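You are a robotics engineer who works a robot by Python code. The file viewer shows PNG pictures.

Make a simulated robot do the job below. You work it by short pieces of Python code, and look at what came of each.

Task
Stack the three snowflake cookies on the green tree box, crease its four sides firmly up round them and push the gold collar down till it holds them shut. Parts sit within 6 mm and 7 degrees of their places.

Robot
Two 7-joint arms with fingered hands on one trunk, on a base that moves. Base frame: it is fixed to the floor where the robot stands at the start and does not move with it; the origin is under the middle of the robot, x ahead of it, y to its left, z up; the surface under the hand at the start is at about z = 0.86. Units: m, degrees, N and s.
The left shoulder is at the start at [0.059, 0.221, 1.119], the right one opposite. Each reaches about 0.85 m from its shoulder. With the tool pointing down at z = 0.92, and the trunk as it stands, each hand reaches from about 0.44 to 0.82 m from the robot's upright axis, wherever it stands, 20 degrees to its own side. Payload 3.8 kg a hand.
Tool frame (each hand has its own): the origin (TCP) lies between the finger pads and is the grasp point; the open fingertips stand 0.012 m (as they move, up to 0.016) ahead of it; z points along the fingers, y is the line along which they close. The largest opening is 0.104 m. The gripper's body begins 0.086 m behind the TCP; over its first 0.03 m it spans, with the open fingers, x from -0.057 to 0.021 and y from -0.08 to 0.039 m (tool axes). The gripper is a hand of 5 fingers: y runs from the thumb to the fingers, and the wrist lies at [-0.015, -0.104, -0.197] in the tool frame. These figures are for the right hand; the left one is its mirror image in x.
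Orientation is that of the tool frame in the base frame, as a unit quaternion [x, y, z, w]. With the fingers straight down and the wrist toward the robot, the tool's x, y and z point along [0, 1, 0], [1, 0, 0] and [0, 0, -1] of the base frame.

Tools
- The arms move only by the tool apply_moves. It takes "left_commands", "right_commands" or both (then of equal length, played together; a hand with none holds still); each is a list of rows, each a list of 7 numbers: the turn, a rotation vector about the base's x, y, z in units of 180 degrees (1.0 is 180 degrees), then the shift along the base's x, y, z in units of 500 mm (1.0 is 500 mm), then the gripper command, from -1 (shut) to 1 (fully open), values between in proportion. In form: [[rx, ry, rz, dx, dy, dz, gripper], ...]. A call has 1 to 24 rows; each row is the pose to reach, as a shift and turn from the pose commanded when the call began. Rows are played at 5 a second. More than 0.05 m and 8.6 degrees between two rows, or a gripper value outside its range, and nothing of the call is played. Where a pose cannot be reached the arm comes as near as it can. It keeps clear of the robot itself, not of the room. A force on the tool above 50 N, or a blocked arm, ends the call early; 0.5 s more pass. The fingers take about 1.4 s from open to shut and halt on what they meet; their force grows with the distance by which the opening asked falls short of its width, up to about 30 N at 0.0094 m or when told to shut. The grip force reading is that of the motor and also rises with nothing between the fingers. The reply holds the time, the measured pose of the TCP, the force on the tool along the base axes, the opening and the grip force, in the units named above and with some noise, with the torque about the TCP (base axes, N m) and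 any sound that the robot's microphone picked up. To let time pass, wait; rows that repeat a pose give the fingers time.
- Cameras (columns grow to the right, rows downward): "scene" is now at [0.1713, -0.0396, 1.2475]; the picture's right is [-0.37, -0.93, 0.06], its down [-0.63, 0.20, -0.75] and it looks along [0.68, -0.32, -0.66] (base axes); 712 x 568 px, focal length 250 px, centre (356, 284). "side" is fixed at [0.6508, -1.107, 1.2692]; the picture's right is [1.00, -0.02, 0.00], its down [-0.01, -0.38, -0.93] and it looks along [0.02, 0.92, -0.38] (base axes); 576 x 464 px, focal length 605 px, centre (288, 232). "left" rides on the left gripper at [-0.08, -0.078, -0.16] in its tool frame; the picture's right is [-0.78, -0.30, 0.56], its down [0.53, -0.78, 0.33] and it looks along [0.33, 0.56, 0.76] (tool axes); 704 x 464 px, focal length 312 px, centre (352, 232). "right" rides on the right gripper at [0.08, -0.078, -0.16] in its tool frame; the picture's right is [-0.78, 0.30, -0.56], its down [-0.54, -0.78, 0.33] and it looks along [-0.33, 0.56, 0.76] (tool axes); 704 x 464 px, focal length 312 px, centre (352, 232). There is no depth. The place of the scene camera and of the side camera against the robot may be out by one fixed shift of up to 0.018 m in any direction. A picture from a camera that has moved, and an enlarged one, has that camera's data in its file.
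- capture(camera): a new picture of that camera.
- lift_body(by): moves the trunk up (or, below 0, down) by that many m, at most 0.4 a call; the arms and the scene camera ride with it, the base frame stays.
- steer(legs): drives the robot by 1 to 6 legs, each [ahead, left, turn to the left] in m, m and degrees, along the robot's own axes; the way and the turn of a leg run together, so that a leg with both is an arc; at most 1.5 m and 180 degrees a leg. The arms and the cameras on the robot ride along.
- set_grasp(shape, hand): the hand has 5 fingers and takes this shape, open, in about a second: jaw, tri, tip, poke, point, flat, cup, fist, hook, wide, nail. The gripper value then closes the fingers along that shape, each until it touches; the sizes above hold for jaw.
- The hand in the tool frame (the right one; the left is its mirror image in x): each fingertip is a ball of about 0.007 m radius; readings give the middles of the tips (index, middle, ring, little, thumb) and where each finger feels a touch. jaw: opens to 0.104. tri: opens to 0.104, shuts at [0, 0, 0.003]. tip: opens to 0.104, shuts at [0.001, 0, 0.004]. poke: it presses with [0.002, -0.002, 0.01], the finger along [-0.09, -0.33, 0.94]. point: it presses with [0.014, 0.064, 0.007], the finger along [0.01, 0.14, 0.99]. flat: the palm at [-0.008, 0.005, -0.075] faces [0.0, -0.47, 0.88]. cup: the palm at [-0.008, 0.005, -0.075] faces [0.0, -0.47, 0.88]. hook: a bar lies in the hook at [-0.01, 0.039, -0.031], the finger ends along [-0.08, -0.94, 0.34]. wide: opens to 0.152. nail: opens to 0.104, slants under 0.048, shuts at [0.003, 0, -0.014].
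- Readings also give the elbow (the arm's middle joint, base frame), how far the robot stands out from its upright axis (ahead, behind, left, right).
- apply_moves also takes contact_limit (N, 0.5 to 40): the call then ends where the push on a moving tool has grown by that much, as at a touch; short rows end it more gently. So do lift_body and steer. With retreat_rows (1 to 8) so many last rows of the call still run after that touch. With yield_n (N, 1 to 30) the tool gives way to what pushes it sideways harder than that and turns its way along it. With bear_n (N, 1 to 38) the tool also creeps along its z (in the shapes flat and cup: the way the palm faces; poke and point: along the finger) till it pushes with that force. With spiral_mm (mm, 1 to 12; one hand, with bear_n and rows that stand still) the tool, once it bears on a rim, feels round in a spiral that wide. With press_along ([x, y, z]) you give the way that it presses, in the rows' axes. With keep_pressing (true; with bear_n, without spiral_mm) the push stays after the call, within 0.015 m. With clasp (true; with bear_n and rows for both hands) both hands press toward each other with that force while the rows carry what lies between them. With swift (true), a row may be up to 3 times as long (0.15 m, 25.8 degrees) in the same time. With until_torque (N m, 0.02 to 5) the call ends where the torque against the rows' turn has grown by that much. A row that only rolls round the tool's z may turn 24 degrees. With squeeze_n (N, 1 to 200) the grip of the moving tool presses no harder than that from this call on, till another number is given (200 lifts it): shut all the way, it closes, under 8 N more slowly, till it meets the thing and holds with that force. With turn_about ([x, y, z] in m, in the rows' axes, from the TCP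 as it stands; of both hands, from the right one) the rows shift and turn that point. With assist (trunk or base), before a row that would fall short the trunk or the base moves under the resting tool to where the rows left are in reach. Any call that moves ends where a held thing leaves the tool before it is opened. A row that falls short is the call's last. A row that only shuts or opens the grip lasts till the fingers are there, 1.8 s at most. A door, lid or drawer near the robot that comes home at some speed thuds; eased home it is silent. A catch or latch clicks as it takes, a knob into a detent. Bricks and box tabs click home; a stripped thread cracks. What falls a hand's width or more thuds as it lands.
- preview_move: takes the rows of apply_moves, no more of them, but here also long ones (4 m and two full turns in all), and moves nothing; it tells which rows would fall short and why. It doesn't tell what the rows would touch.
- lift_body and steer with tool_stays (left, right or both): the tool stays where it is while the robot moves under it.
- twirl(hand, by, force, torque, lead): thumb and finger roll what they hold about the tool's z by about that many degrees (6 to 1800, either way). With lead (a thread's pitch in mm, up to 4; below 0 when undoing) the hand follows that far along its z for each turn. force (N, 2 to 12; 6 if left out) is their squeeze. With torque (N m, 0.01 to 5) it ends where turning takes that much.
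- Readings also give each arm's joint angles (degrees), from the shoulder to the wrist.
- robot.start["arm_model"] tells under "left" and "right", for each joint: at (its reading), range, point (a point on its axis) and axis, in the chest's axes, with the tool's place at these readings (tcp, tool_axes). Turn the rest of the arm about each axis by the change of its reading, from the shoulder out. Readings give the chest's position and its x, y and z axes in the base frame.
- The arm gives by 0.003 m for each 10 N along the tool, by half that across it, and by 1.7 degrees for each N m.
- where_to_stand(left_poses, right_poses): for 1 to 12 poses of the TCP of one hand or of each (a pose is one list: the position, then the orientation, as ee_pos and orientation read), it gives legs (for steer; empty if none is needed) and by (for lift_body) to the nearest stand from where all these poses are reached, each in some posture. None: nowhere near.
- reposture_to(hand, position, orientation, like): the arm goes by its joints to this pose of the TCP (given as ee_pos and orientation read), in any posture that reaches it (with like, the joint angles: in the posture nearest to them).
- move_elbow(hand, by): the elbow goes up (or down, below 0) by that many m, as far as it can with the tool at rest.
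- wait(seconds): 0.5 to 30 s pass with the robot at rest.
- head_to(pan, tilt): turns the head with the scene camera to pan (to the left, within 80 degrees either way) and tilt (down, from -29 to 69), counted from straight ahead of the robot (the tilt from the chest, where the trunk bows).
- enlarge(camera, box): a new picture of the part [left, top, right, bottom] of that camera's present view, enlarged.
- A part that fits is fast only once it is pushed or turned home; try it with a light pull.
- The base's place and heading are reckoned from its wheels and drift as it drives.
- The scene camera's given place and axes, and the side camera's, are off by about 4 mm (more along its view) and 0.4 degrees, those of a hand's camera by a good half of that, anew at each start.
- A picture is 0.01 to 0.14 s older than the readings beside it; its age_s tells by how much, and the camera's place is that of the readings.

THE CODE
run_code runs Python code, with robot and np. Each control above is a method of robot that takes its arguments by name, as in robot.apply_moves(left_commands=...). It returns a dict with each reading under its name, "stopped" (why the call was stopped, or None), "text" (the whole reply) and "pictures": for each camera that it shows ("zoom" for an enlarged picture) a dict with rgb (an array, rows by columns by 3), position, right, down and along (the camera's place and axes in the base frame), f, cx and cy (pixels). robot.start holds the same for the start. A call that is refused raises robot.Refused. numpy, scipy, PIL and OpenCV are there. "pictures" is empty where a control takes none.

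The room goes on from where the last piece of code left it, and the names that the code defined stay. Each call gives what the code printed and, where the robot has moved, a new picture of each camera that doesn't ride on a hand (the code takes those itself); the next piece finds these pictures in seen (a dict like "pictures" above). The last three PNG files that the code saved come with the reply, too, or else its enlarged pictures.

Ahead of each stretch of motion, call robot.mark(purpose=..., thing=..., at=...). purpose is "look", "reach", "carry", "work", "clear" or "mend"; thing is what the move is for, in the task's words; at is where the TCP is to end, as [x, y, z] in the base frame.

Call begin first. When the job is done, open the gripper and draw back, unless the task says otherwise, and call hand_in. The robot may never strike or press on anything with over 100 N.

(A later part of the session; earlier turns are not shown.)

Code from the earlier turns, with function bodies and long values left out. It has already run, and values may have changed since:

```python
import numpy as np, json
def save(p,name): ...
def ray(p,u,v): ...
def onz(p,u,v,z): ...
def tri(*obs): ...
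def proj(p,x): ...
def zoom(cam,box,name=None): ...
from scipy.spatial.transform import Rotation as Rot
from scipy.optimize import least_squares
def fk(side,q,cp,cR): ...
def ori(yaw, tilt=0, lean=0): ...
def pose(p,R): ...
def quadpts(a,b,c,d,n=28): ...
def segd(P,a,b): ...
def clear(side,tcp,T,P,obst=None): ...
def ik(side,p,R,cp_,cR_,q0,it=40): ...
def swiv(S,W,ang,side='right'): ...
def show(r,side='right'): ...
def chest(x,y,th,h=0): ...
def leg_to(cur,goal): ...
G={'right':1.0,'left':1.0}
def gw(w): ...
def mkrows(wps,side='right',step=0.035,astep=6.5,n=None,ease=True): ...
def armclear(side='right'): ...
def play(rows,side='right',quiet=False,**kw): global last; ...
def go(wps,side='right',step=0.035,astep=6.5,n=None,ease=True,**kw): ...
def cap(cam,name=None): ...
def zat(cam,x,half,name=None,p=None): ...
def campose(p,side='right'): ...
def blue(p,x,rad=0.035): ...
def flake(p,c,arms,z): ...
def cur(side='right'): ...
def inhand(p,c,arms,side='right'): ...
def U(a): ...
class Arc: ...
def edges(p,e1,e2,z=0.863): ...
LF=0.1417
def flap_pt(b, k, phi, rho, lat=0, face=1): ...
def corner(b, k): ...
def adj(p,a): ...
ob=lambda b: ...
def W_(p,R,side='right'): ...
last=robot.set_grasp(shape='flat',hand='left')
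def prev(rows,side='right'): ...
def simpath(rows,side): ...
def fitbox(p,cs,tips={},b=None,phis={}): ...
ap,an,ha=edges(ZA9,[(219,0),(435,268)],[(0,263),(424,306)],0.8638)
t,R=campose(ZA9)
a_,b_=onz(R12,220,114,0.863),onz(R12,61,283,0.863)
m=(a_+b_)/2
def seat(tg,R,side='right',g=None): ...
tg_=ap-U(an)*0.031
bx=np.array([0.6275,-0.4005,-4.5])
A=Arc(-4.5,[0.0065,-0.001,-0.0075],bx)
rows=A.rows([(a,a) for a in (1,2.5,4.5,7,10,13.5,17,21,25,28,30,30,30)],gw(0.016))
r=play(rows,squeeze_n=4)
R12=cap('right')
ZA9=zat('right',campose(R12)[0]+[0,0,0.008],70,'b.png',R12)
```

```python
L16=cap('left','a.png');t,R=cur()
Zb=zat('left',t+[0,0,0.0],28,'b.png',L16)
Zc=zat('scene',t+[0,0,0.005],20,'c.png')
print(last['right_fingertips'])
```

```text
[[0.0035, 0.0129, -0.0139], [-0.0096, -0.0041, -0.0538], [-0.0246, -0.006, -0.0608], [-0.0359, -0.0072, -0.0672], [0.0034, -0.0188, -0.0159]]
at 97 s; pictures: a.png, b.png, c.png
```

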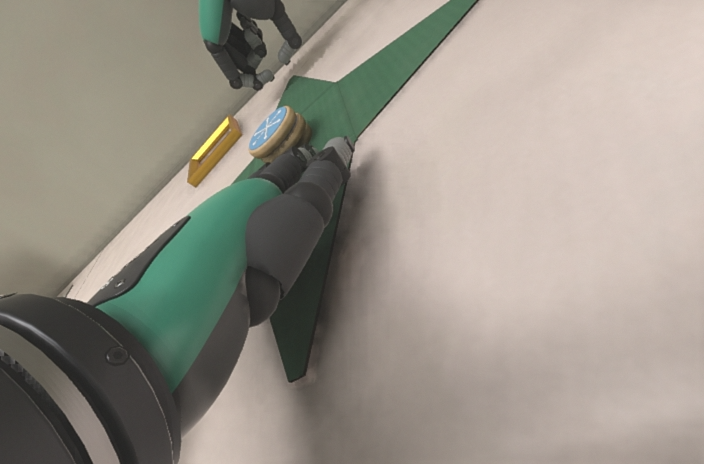

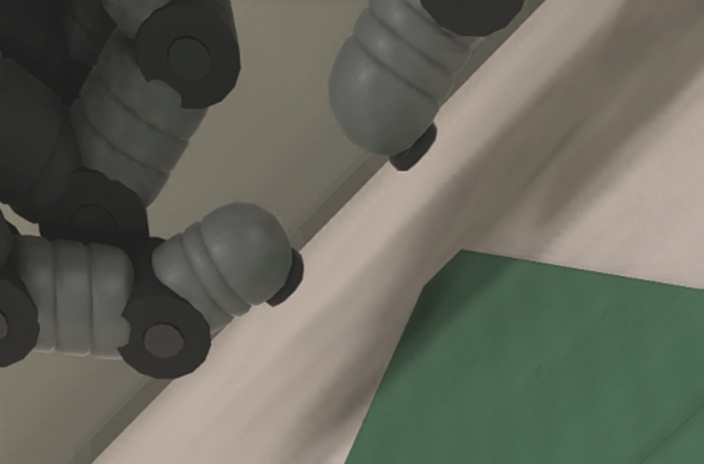

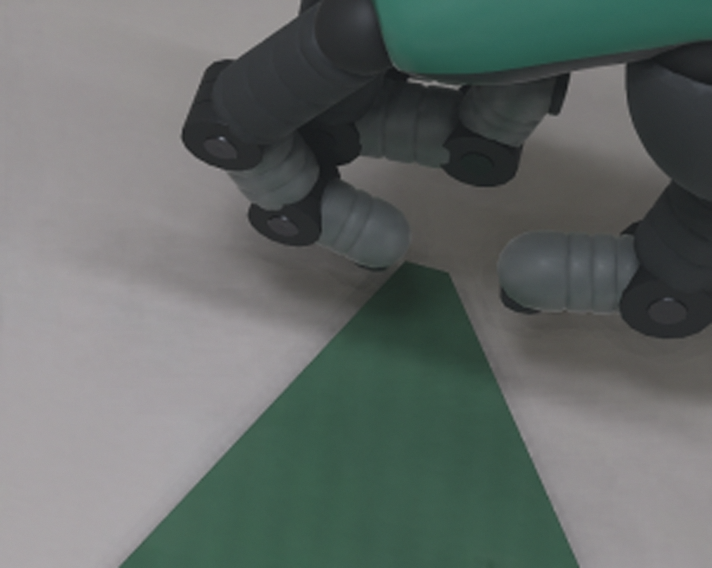

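```python
Zb=zoom('side',[375,295,425,335],'b.png')
Zc=zoom('side',[210,382,260,422],'c.png')
Za=zoom('left',[255,330,345,390],'a.png')
```

```text
at 97 s; pictures: b.png, c.png, a.png
```

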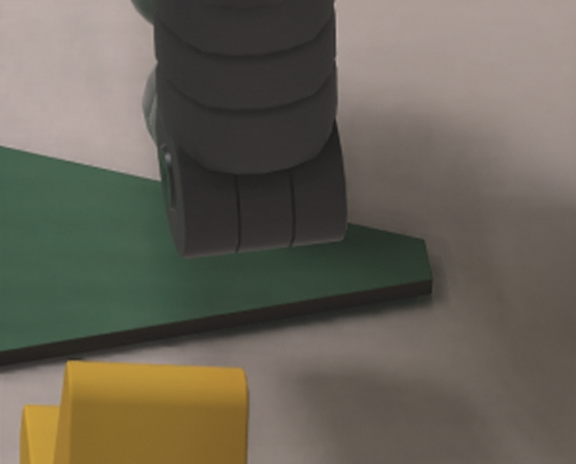

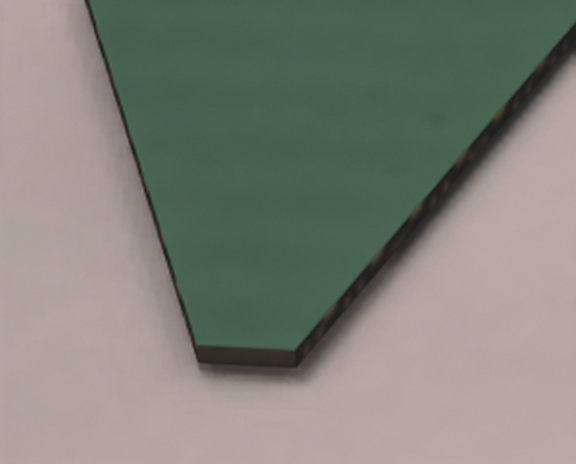

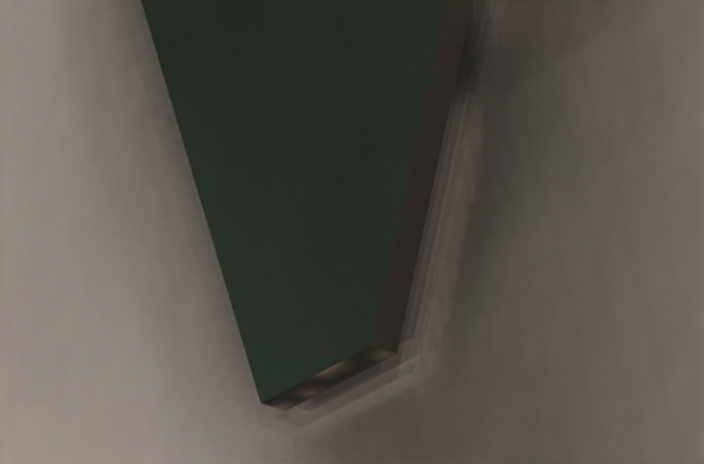

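```python
robot.mark(purpose='mend',thing='green tree box side',at=[0.812,-0.415,0.853])
r=play([[0,0,0,0,0,0,1.0]]*3,'left',bear_n=12,press_along=[0,0,-1],keep_pressing=True,quiet=True)
R12=cap('right');ap2,an2,ha2=edges(ZA9,[(174,0),(333,251)],[(0,269),(280,308)],0.8638);print(ap2,an2,ha2)
tg_=ap-U(an)*0.025
go([([tg_[0],tg_[1],0.862],ori(an+90),gw(0.032))],step=0.012,quiet=True)
r=seat(tg_,ori(an+90))
R12=cap('right');ZA9=zat('right',campose(R12)[0]+[0,0,0.008],40,'a.png',R12)
r=play([[0,0,0,0,0,0,gw(0.032)]]*5,bear_n=10,keep_pressing=True)
print(r['right_fingertips'],cur()[0])
Zb=zat('left',cur()[0]+[0,0,0.008],22,'b.png')
```

```text
[ 0.8371 -0.4204  0.8638] -5.111573722562144 21.514713423568157
stopped stopped in row 5 (right hand): the force on the tool changed by as much as was asked; the commanded pose now lies on the row's line, as far along as the tool got; t 100.7; right_ee_pos [0.8144, -0.4153, 0.8536]; right_orientation [0.04, 0.999, 0.002, 0.0]; right_contact_force [0.4, 0.1, 1.5]; right_wrist_torque [0.06, 0.01, 0.0]; right_gripper_width 0.0324; right_gripper_force 0.0; right_joint angles [63.4, 64.8, -75.5, 49.2, 128.1, -59.6, -80.3]; right_elbow [0.522, -0.6102, 1.1534]; 
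  extra {'left_still pressing with': 12, 'left_touch': [[-0.012, 0.0944, -0.0181], [0.0105, 0.1044, -0.0165], None, None, None], 'right_touch': [[0.0059, 0.0188, -0.0068], None, None, None, None], "right joints allow a turn about the tool's z of": [40.0, -10.0], 'stopped in row 5 (right hand)': "the force on the tool changed by as much as was asked; the commanded pose now lies on the row's line, as far along as the tool got"} clear {'up': 0.215, 'fore': 0.236, 'hand': 0.253, 'cam': 0.254, 'elbow': 0.225}
stopped None; t 102.2; right_ee_pos [0.8126, -0.4152, 0.8528]; right_orientation [0.041, 0.999, 0.004, 0.0]; right_contact_force [0.6, 0.1, 9.6]; right_wrist_torque [0.07, 0.01, 0.04]; right_gripper_width 0.0317; right_gripper_force 0.2; right_joint angles [63.1, 64.5, -75.2, 48.8, 128.3, -59.6, -80.6]; right_elbow [0.5204, -0.6087, 1.1506]; 
  extra {'left_mean force': [1.09, 0.89, 11.68], 'left_still pressing with': 12, 'left_touch': [None, [0.0099, 0.1051, -0.0163], None, None, None], 'right_mean force': [0.17, -0.09, 7.8], 'right_still pressing with': 10, 'right_touch': [[0.006, 0.0187, -0.007], None, None, None, [-0.0003, -0.0248, -0.0077]], "right joints allow a turn about the tool's z of": [40.0, -10.0]} clear {'up': 0.215, 'fore': 0.235, 'hand': 0.251, 'cam': 0.253, 'elbow': 0.224}
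[[0.0013, 0.0232, -0.0139], [-0.0092, -0.005, -0.0473], [-0.0254, -0.0078, -0.0546], [-0.0365, -0.0078, -0.0623], [0.0025, -0.024, -0.015]] [ 0.8127 -0.4165  0.8531]
at 102 s; pictures: scene, side, a.png, b.png
```

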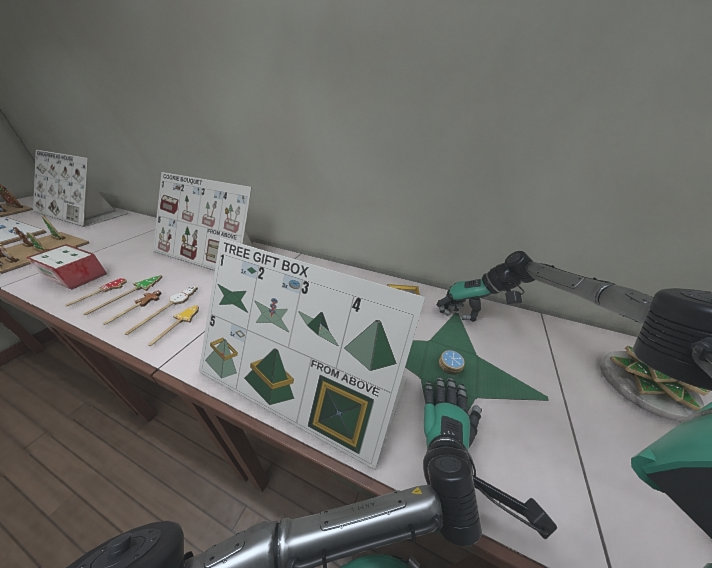

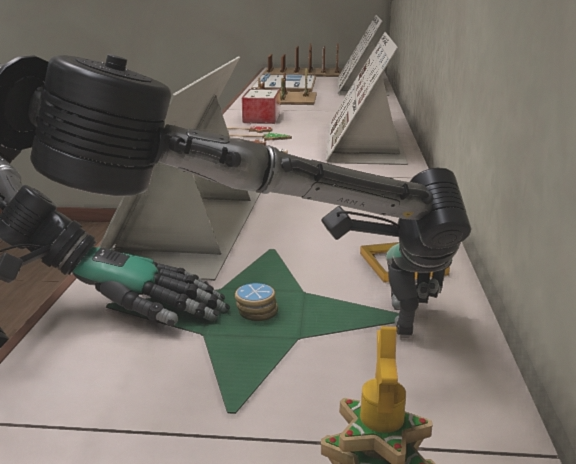

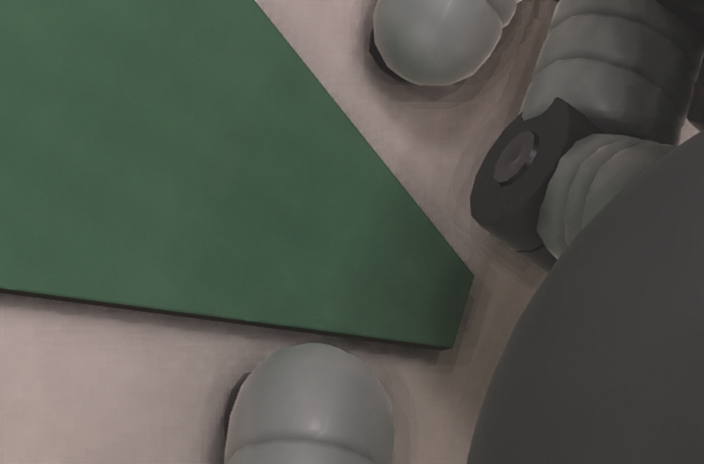

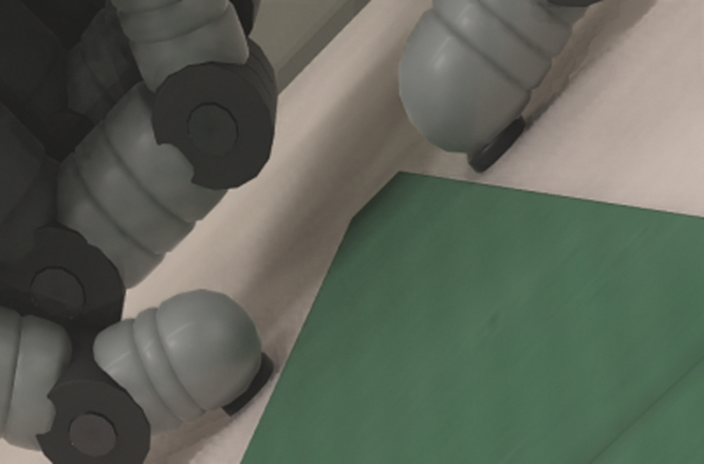

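```python
r=play([[0,0,0,0,-0.001/.5,0,gw(0.008)]]*2,bear_n=10,squeeze_n=13)
print(r['right_fingertips'],cur()[0])
R12=cap('right');ZA9=zat('right',campose(R12)[0]+[0,0,0.008],40,'a.png',R12)
Zb=zat('left',cur()[0]+[0,0,0.008],22,'b.png')
Zc=zoom('side',[375,295,425,335],'c.png')
```

```text
stopped None; t 103.1; right_ee_pos [0.812, -0.4158, 0.8519]; right_orientation [0.041, 0.999, 0.004, 0.0]; right_contact_force [-0.6, -0.6, 9.3]; right_wrist_torque [0.06, 0.05, 0.04]; right_gripper_width 0.0215; right_gripper_force 13.4; right_joint angles [62.9, 64.5, -75.2, 48.5, 128.3, -59.7, -80.8]; right_elbow [0.5204, -0.6087, 1.1506]; 
  extra {'left_still pressing with': 12, 'left_touch': [None, [0.011, 0.1051, -0.0151], None, None, None], 'right_touch': [[0.0047, 0.015, -0.0093], None, None, None, [0.0068, -0.0137, -0.0094]], "right joints allow a turn about the tool's z of": [40.0, -10.0]} clear {'up': 0.215, 'fore': 0.236, 'hand': 0.252, 'cam': 0.253, 'elbow': 0.224}
[[0.0033, 0.0172, -0.0152], [-0.0089, -0.0043, -0.0512], [-0.0251, -0.0069, -0.0583], [-0.0359, -0.0075, -0.0652], [0.0023, -0.0166, -0.0161]] [ 0.8129 -0.4161  0.8517]
at 103 s; pictures: scene, side, a.png, b.png, c.png
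```

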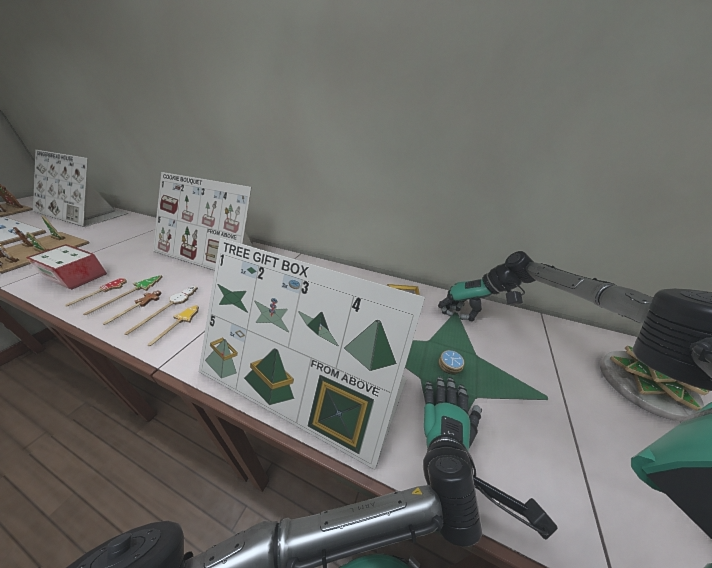

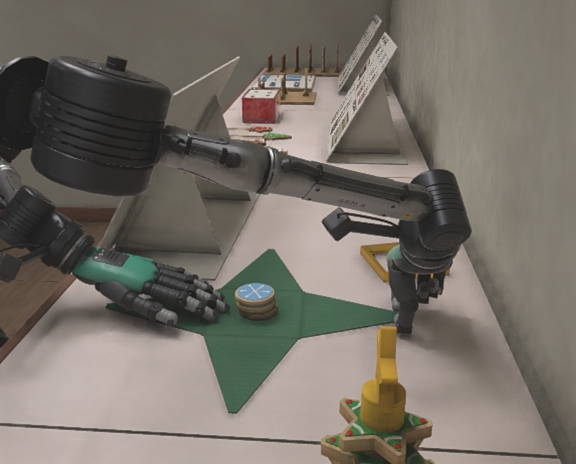

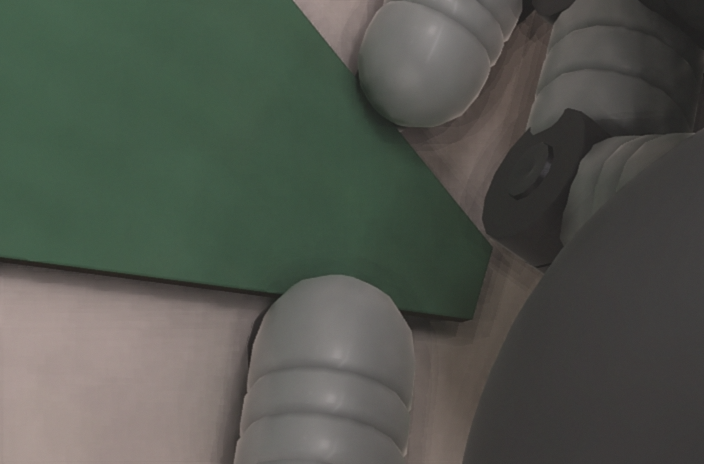

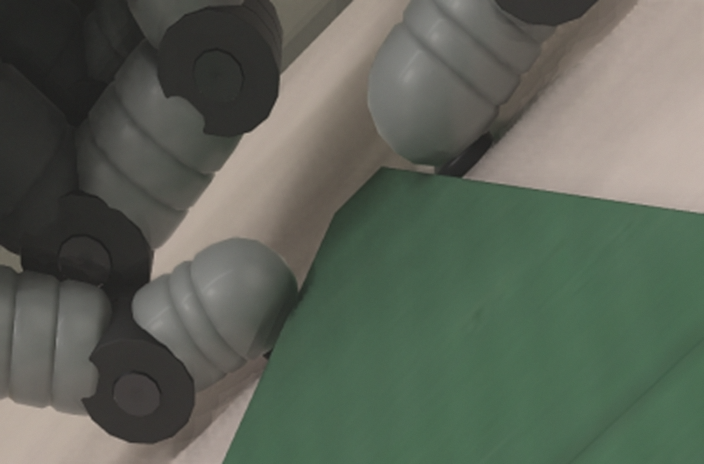

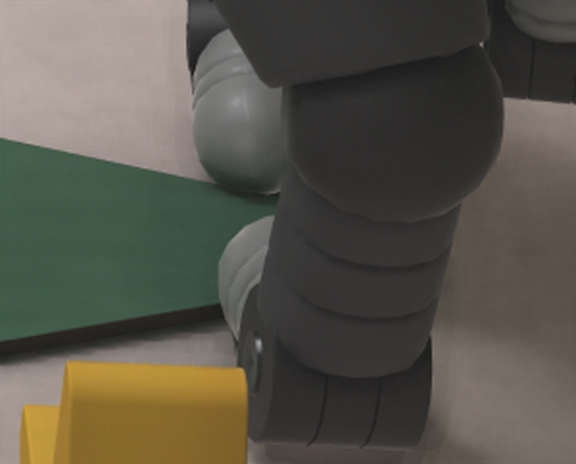

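```python
r=play([[0,0,0,0,0,0,gw(0.008)]]*5,bear_n=4,squeeze_n=13)
print(r['right_fingertips'],cur()[0])
R12=cap('right');ZA9=zat('right',campose(R12)[0]+[0,0,0.008],40,'a.png',R12)
Zb=zat('left',cur()[0]+[0,0,0.008],22,'b.png')
Zc=zoom('side',[375,295,425,335],'c.png')
```

```text
stopped None; t 104.5; right_ee_pos [0.8141, -0.4164, 0.8525]; right_orientation [0.039, 0.999, 0.002, 0.0]; right_contact_force [0.4, 0.5, 5.1]; right_wrist_torque [0.02, 0.05, 0.06]; right_gripper_width 0.0191; right_gripper_force 12.4; right_joint angles [63.0, 64.6, -75.1, 48.8, 128.1, -59.8, -80.6]; right_elbow [0.5217, -0.6093, 1.1531]; 
  extra {'left_mean force': [-0.01, 0.95, 12.05], 'left_still pressing with': 12, 'left_touch': [None, [0.0117, 0.1049, -0.0158], None, None, None], 'right_mean force': [1.41, -0.21, 5.13], 'right_touch': [[0.0047, 0.0135, -0.0084], None, None, None, [0.007, -0.0119, -0.0089]], "right joints allow a turn about the tool's z of": [40.0, -10.0]} clear {'up': 0.215, 'fore': 0.235, 'hand': 0.252, 'cam': 0.253, 'elbow': 0.224}
[[0.003, 0.0169, -0.0136], [-0.0098, -0.0038, -0.0578], [-0.0251, -0.0039, -0.0653], [-0.0362, -0.0061, -0.0702], [0.0023, -0.0168, -0.0152]] [ 0.8119 -0.4179  0.8535]
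at 105 s; pictures: scene, side, a.png, b.png, c.png
```

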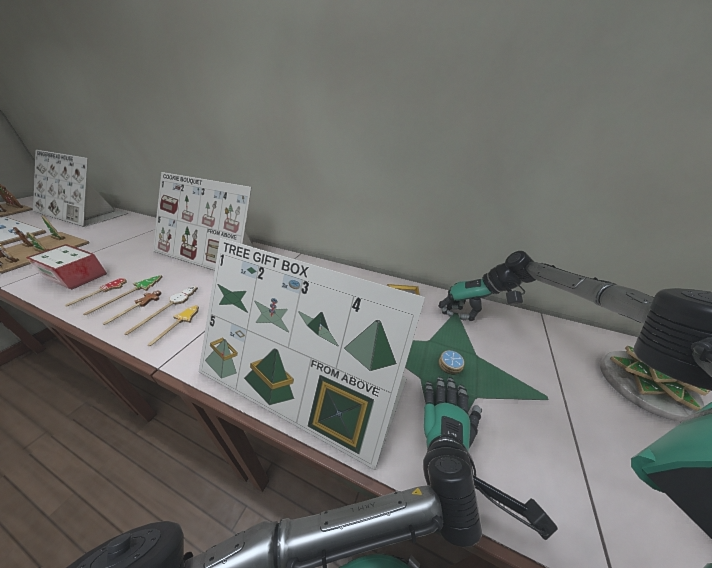

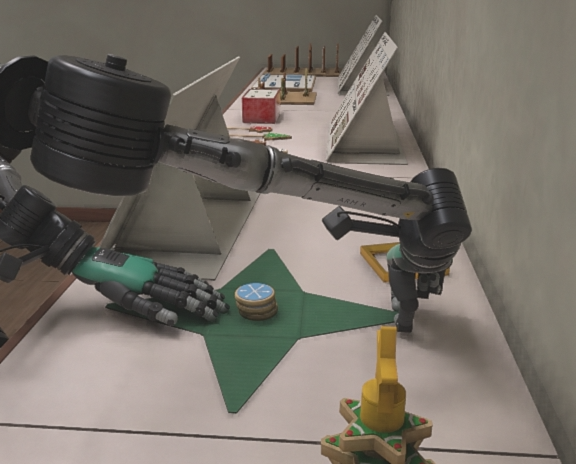

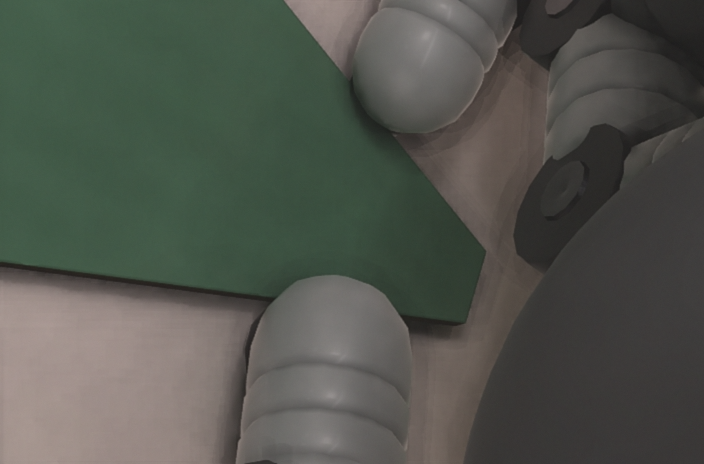

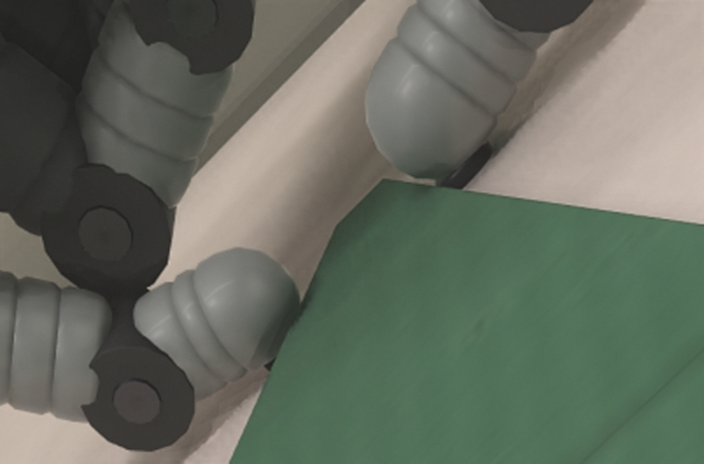

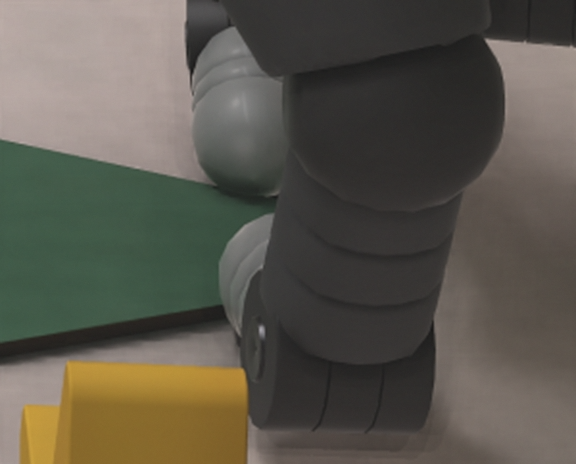

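```python
p0,R0_=cur();p0=(p0+np.array(last['right_ee_pos']))/2
A=Arc(-4.5,[0.006,0,-0.0085],bx,p0=p0,R0=R0_);A.lastp=p0-[0,0,0.0012]
robot.mark(purpose='work',thing='green tree box side',at=list(map(float,A.pose(30,30)[0])))
def step(seq,g,hold=3,**kw):
    r=play(A.rows(list(seq)+[seq[-1]]*hold,g),A.side,quiet=True,**kw);A.commit()
    print(seq[-1],r['stopped'],r[A.side+'_ee_pos'],'F',r.get('right_mean force'),'L',r.get('left_mean force'),r[A.side+'_gripper_width'],r[A.side+'_gripper_force'],r.get(A.side+'_touch'))
    return r
for seq in ([(1,1),(2,2),(3,3)],[(4.5,4.5),(6,6)],[(8,8),(10,10)]):
    r=step(seq,gw(0.008),squeeze_n=13)
    if r['stopped']: break
Zb=zat('left',cur()[0]+[0,0,0.008],22,'b.png')
Zc=zoom('side',[190,200,430,380],'c.png')
```

```text
(3, 3) None [0.8143, -0.4175, 0.8561] F [2.61, 0.28, 0.15] L [-0.46, 1.31, 12.93] 0.0176 13.1 [[0.0042, 0.0119, -0.008], None, None, None, [0.0082, -0.0113, -0.0078]]
(6, 6) None [0.8129, -0.4161, 0.8633] F [1.74, -0.29, 0.2] L [-0.75, 1.27, 12.35] 0.0169 6.5 [[0.0037, 0.0113, -0.008], None, None, None, [0.0082, -0.0125, -0.0079]]
(10, 10) None [0.813, -0.4168, 0.8724] F [1.81, 0.38, -0.15] L [-0.67, 1.08, 12.15] 0.0171 6.6 [[0.0039, 0.0125, -0.0081], None, None, None, [0.0082, -0.0131, -0.0083]]
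at 109 s; pictures: scene, side, b.png, c.png
```

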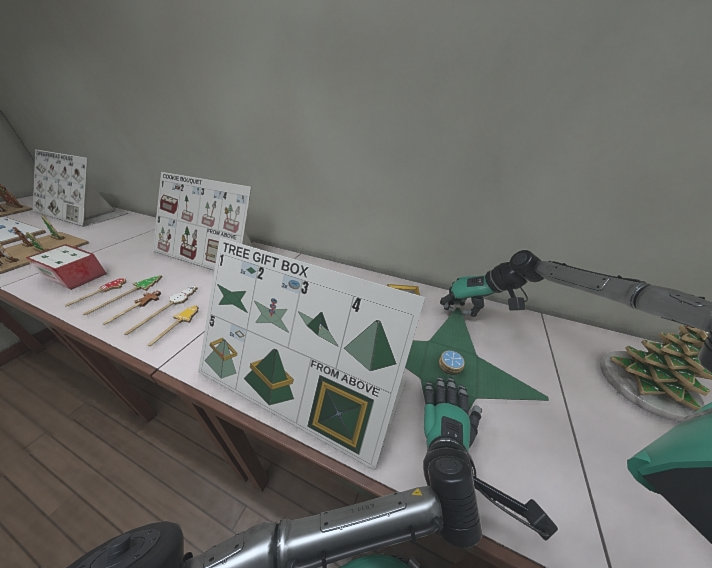

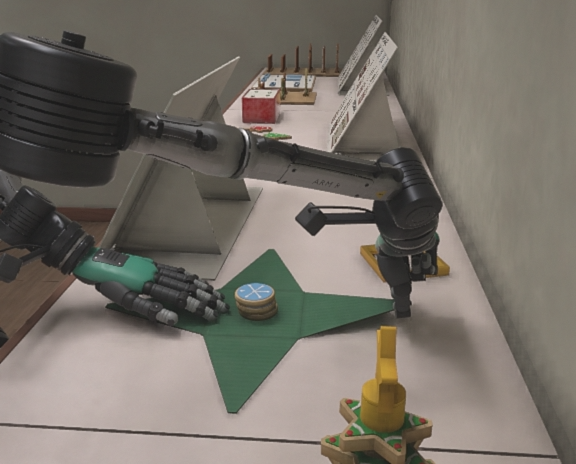

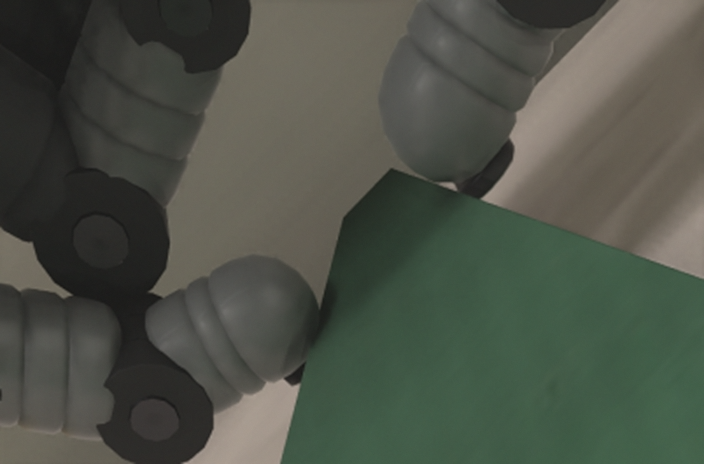

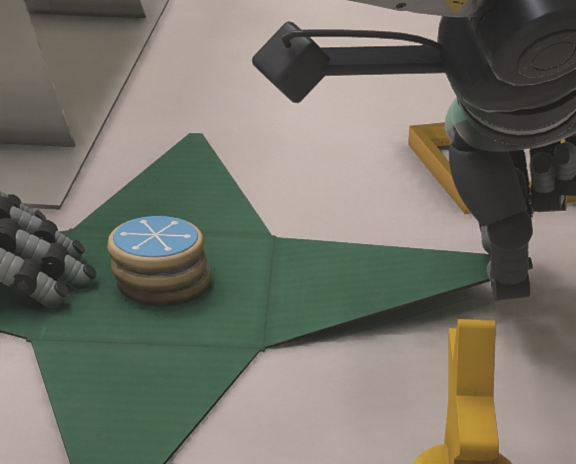

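```python
for seq in ([(13,13),(16,16),(19,19),(22,22),(24,24)],[(27,27),(31,31),(35,35),(39,39),(43,42),(45,43)]):
    rows=A.rows(seq,gw(0.008));pv=prev(rows)
    if 'every row' not in pv: print(pv);break
    r=step(seq,gw(0.008),hold=2)
    if r['stopped']: break
show(r);print(armclear())
Zb=zat('left',cur()[0]+[0,0,0.008],30,'b.png')
Zc=zoom('side',[190,170,430,380],'c.png')
```

```text
(24, 24) None [0.8047, -0.4158, 0.9025] F [2.07, -0.74, 0.28] L [-0.36, 0.77, 12.31] 0.017 12.9 [[0.0039, 0.0115, -0.0074], None, None, None, [0.008, -0.0133, -0.0082]]
(45, 43) None [0.7821, -0.4143, 0.9438] F [1.67, -1.7, 1.12] L [-1.06, 1.44, 12.36] 0.0172 13.1 [[0.0037, 0.0111, -0.0086], None, None, None, [0.0087, -0.0131, -0.0081]]
stopped None; t 112.5; right_ee_pos [0.7821, -0.4143, 0.9438]; right_orientation [0.037, 0.93, -0.016, 0.364]; right_contact_force [1.1, -1.5, 2.7]; right_wrist_torque [-0.02, 0.04, 0.07]; right_gripper_width 0.0172; right_gripper_force 13.1; right_joint angles [59.4, 96.4, -79.0, 108.2, 58.0, -14.9, -24.7]; right_elbow [0.4414, -0.7259, 1.2294]; 
{'up': 0.269, 'fore': 0.188, 'hand': 0.19, 'cam': 0.191, 'elbow': 0.358}
at 112 s; pictures: scene, side, b.png, c.png
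```

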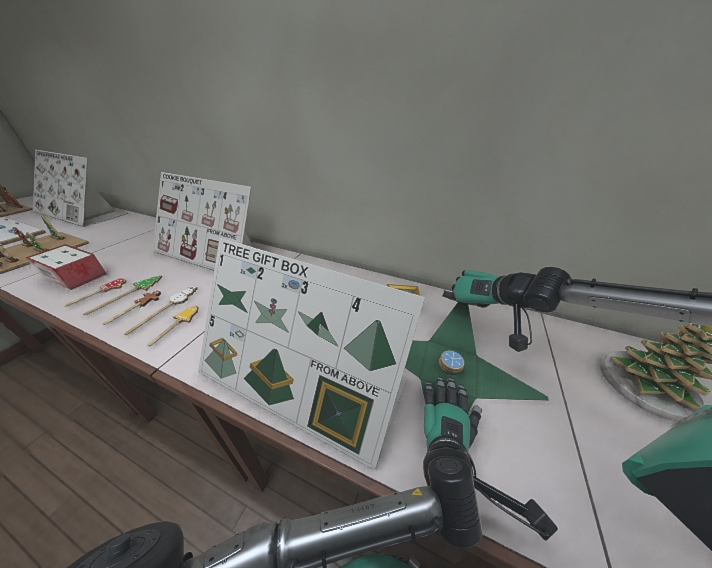

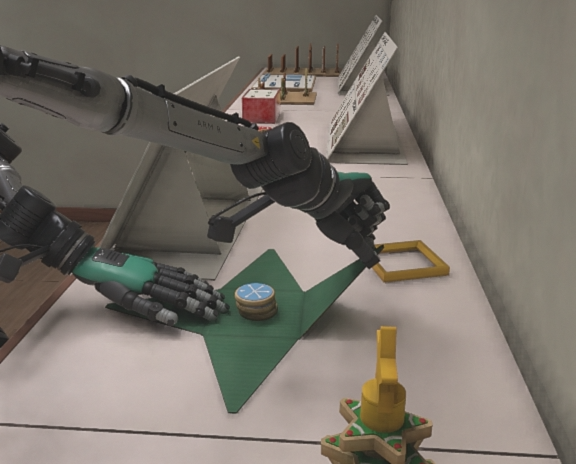

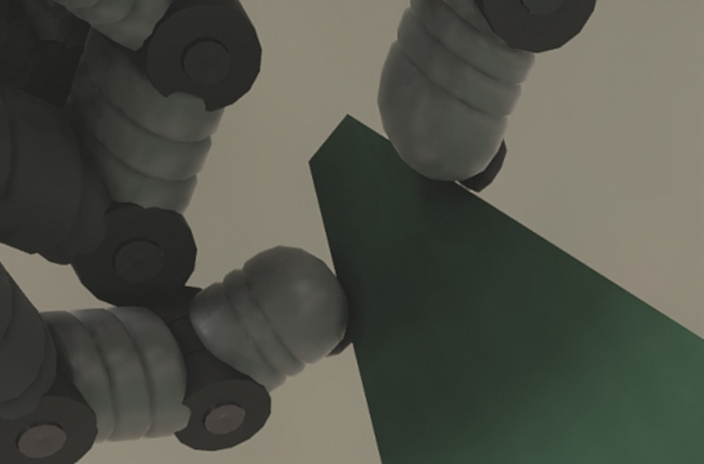

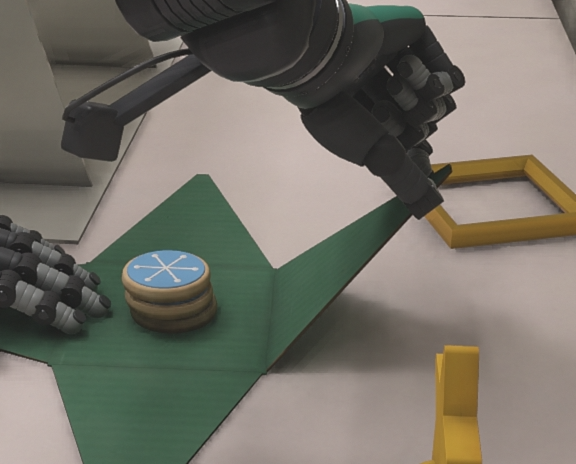

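```python
seq=[(49,43),(54,43),(60,42),(66,41),(72,39),(78,37),(84,35),(88,34),(90,33)]
A.H=A.H+U(85.5)*0  # hinge unchanged
A.C0=A.C0-U(85.5)*0.0008
rows=A.rows(seq,gw(0.008));pv=prev(rows);print(pv)
robot.mark(purpose='work',thing='green tree box side',at=list(map(float,A.pose(120,22)[0])))
if 'every row' in pv:
    r=step(seq,gw(0.008),hold=2);show(r);print(armclear())
Zb=zat('left',cur()[0]+[0,0,0.008],40,'b.png')
Zc=zoom('side',[150,150,400,380],'c.png')
```

```text
every row is in reach
right fingertips at the last pose, as now bent (base frame): [[0.688, -0.392, 0.987], [0.673, -0.409, 1.031], [0.682, -0.411, 1.046], [0.689, -0.414, 1.057], [0.686, -0.424, 0.989]]
(90, 33) None [0.6963, -0.4077, 0.9782] F [0.4, 0.36, 1.26] L [-0.37, 0.46, 11.47] 0.0163 6.0 [[0.0051, 0.0107, -0.0117], None, None, None, [0.0079, -0.0116, -0.0081]]
stopped None; t 114.8; right_ee_pos [0.6963, -0.4077, 0.9782]; right_orientation [0.036, 0.958, -0.013, 0.283]; right_contact_force [0.9, -0.1, 0.9]; right_wrist_torque [-0.04, -0.04, -0.03]; right_gripper_width 0.0163; right_gripper_force 6.0; right_joint angles [62.1, 106.7, -76.7, 124.1, 73.0, -24.3, -28.4]; right_elbow [0.4057, -0.7488, 1.2609]; 
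{'up': 0.272, 'fore': 0.156, 'hand': 0.139, 'cam': 0.142, 'elbow': 0.397}
at 115 s; pictures: scene, side, b.png, c.png
```

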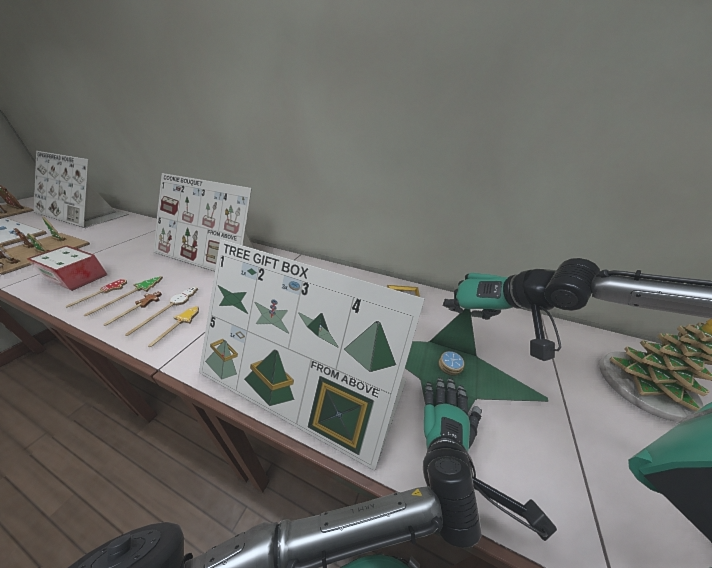

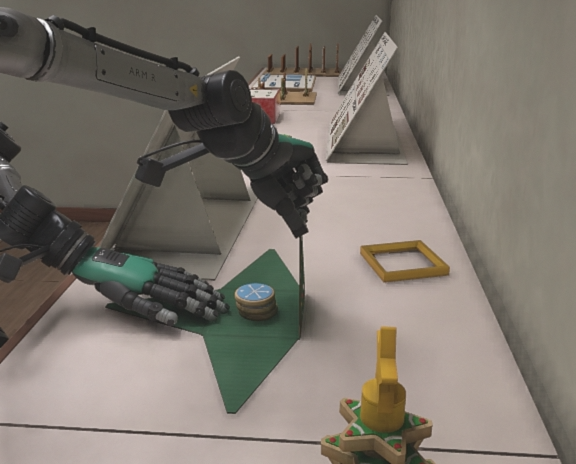

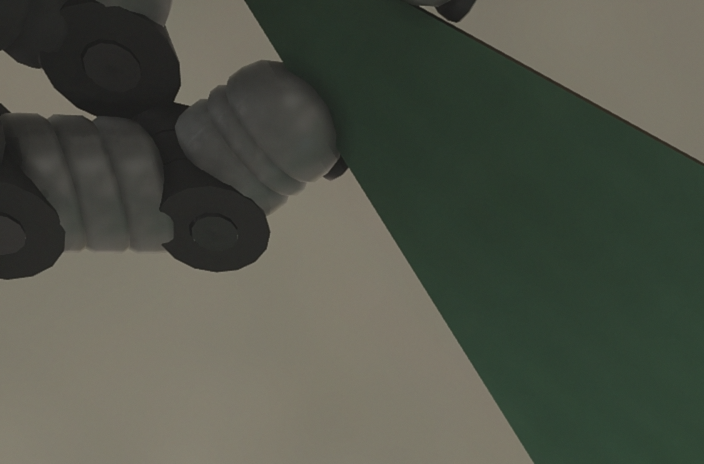

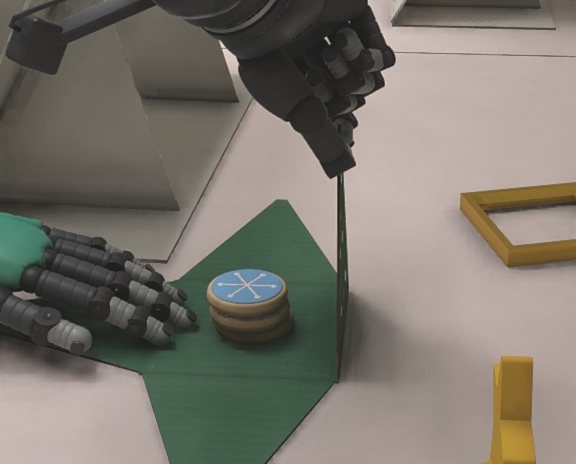

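```python
seq=[(94,32),(99,31),(104,30),(109,29),(114,28),(118,27),(121,26),(122,26)]
rows=A.rows(seq,gw(0.008));pv=prev(rows);print(pv)
if 'every row' in pv:
    r=step(seq,gw(0.008),hold=2);show(r);print(armclear())
    Zb=zoom('side',[150,150,400,380],'b.png')
    if not r['stopped']:
        robot.mark(purpose='clear',thing='green tree box side',at=list(map(float,cur()[0])))
        r=play([[0,0,0,0,0,0,gw(0.04)]],squeeze_n=13)
Zc=zoom('side',[150,150,400,380],'c.png')
```

```text
every row is in reach
right fingertips at the last pose, as now bent (base frame): [[0.625, -0.388, 0.969], [0.615, -0.405, 1.014], [0.626, -0.407, 1.028], [0.634, -0.409, 1.038], [0.622, -0.418, 0.97]]
(122, 26) stopped in row 8 (right hand): the held thing left the tool; the commanded pose is now the measured one [0.6417, -0.4049, 0.9645] F None L None 0.0055 8.7 None
stopped stopped in row 8 (right hand): the held thing left the tool; the commanded pose is now the measured one; t 116.7; right_ee_pos [0.6417, -0.4049, 0.9645]; right_orientation [0.038, 0.971, -0.012, 0.234]; right_contact_force [-0.4, 0.6, 0.1]; right_wrist_torque [0.01, 0.04, 0.02]; right_gripper_width 0.0055; right_gripper_force 8.7; right_joint angles [60.8, 110.6, -78.3, 131.7, 71.6, -24.4, -22.4]; right_elbow [0.3891, -0.7545, 1.2728]; 
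{'up': 0.272, 'fore': 0.144, 'hand': 0.116, 'cam': 0.135, 'elbow': 0.41}
at 117 s; pictures: scene, side, b.png, c.png
```

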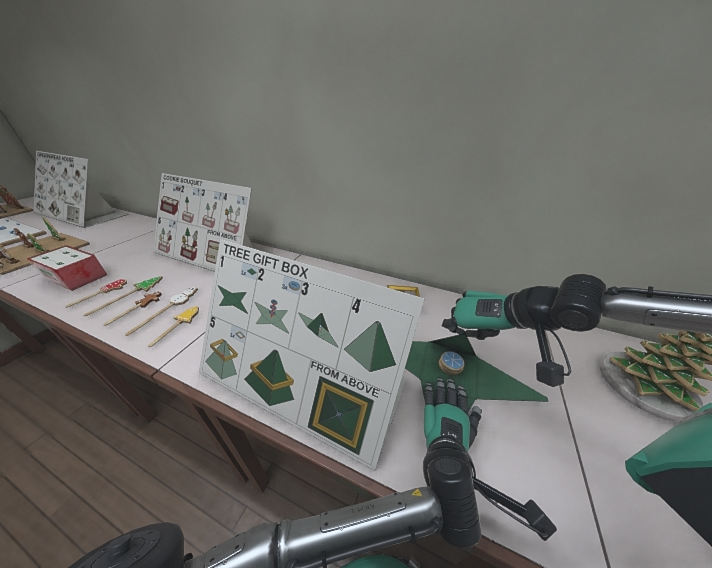

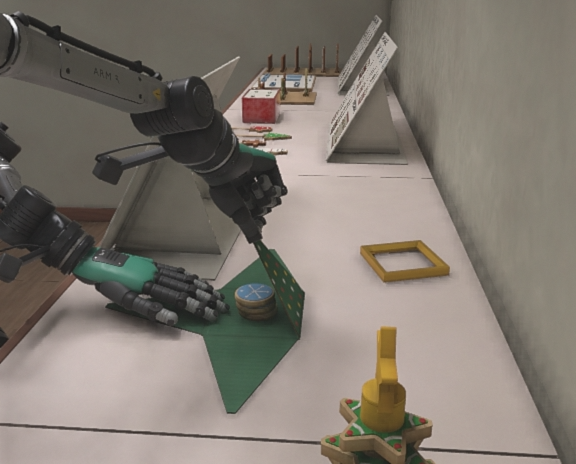

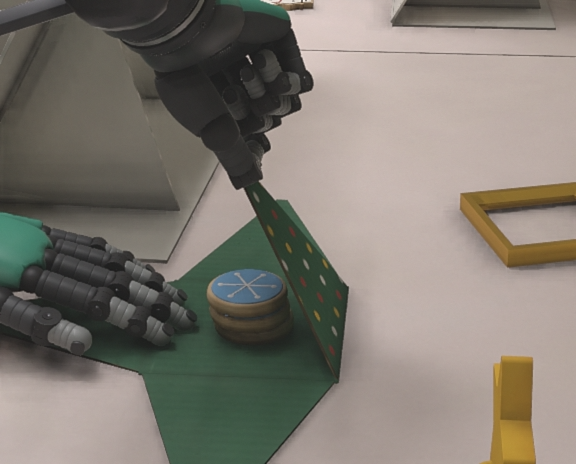

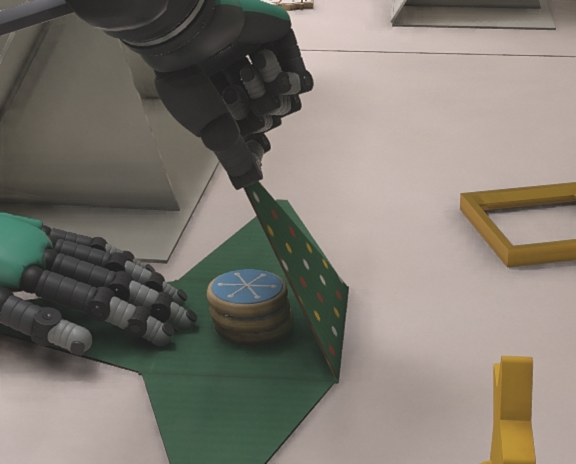

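```python
t,R=cur();print(last['right_fingertips'],last.get('right_touch'))
Za=zat('right',t,90,'a.png')
Zb=zat('left',t+[0,0,-0.01],55,'b.png')
Zc=zoom('side',[215,200,315,280],'c.png')
```

```text
[[0.0038, 0.0059, -0.0166], [-0.0086, -0.0028, -0.0589], [-0.0251, -0.0039, -0.0653], [-0.0362, -0.0061, -0.0702], [0.0029, -0.0065, -0.0175]] None
at 117 s; pictures: a.png, b.png, c.png
```

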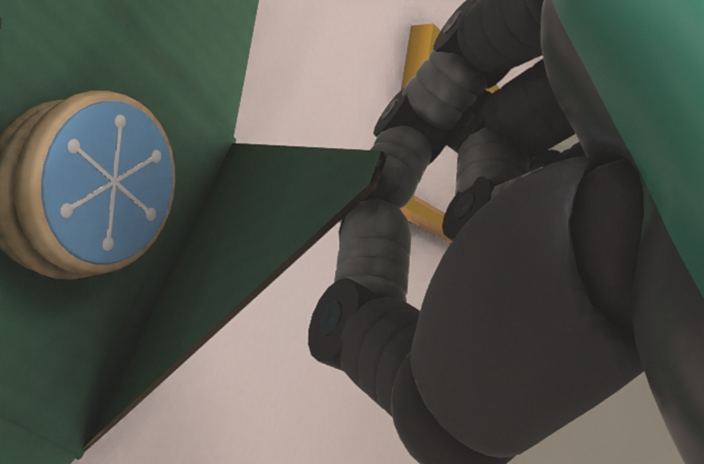

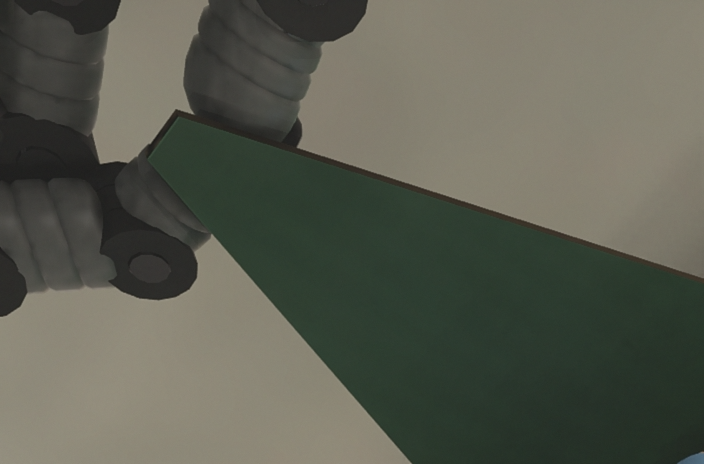

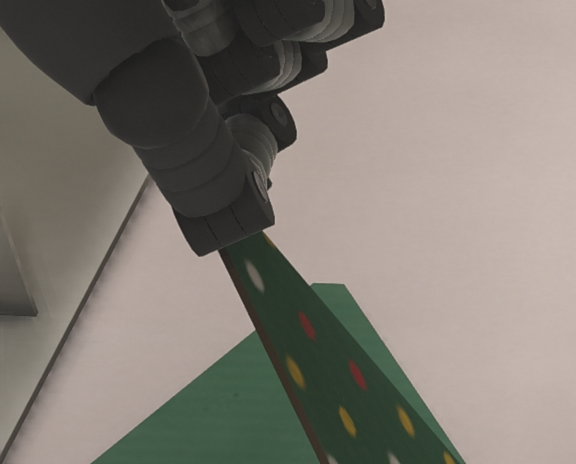

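```python
def fitang(p,k,uv,b=None,rho=None,face=0,a0=100):
    b=bx if b is None else b
    f=least_squares(lambda a:proj(p,flap_pt(b,k,a[0],rho or LF,0,face))-uv,[a0]);return f.x[0].round(1),f.fun.round(1)
print(onz(Za,233,143,0.863),onz(Za,80,457,0.863))
print(fitang(Za,0,(378,170)),fitang(Zb,0,(163,135)),tri((Za,378,170),(Zb,163,135)))
A.lastp,A.lastR=cur();print(A.pose(119,27)[0],A.lastp)
robot.mark(purpose='clear',thing='green tree box side',at=list(map(float,A.pose(90,27)[0])))
r=step([(116,27),(111,27),(105,27),(99,27),(94,27),(91,27)],gw(0.0),hold=0)
t,R=cur();Za=zat('right',t,110,'a.png');Zb=zat('left',t+[-0.02,0,-0.03],75,'b.png');Zc=zoom('side',[200,190,360,350],'c.png')
```

```text
[ 0.6923 -0.3501  0.863 ] [ 0.6824 -0.4663  0.863 ]
(np.float64(119.7), array([  8. , -12.9])) (np.float64(122.7), array([-37. ,  15.1])) (array([ 0.6213, -0.4005,  0.9803]), [0.0007, 0.0007])
[ 0.6371 -0.4041  0.9634] [ 0.6413 -0.4057  0.9648]
(91, 27) stopped in row 4 (right hand): the held thing left the tool; the commanded pose is now the measured one [0.65, -0.403, 0.9684] F None L None 0.0 13.3 None
at 118 s; pictures: scene, side, a.png, b.png, c.png
```

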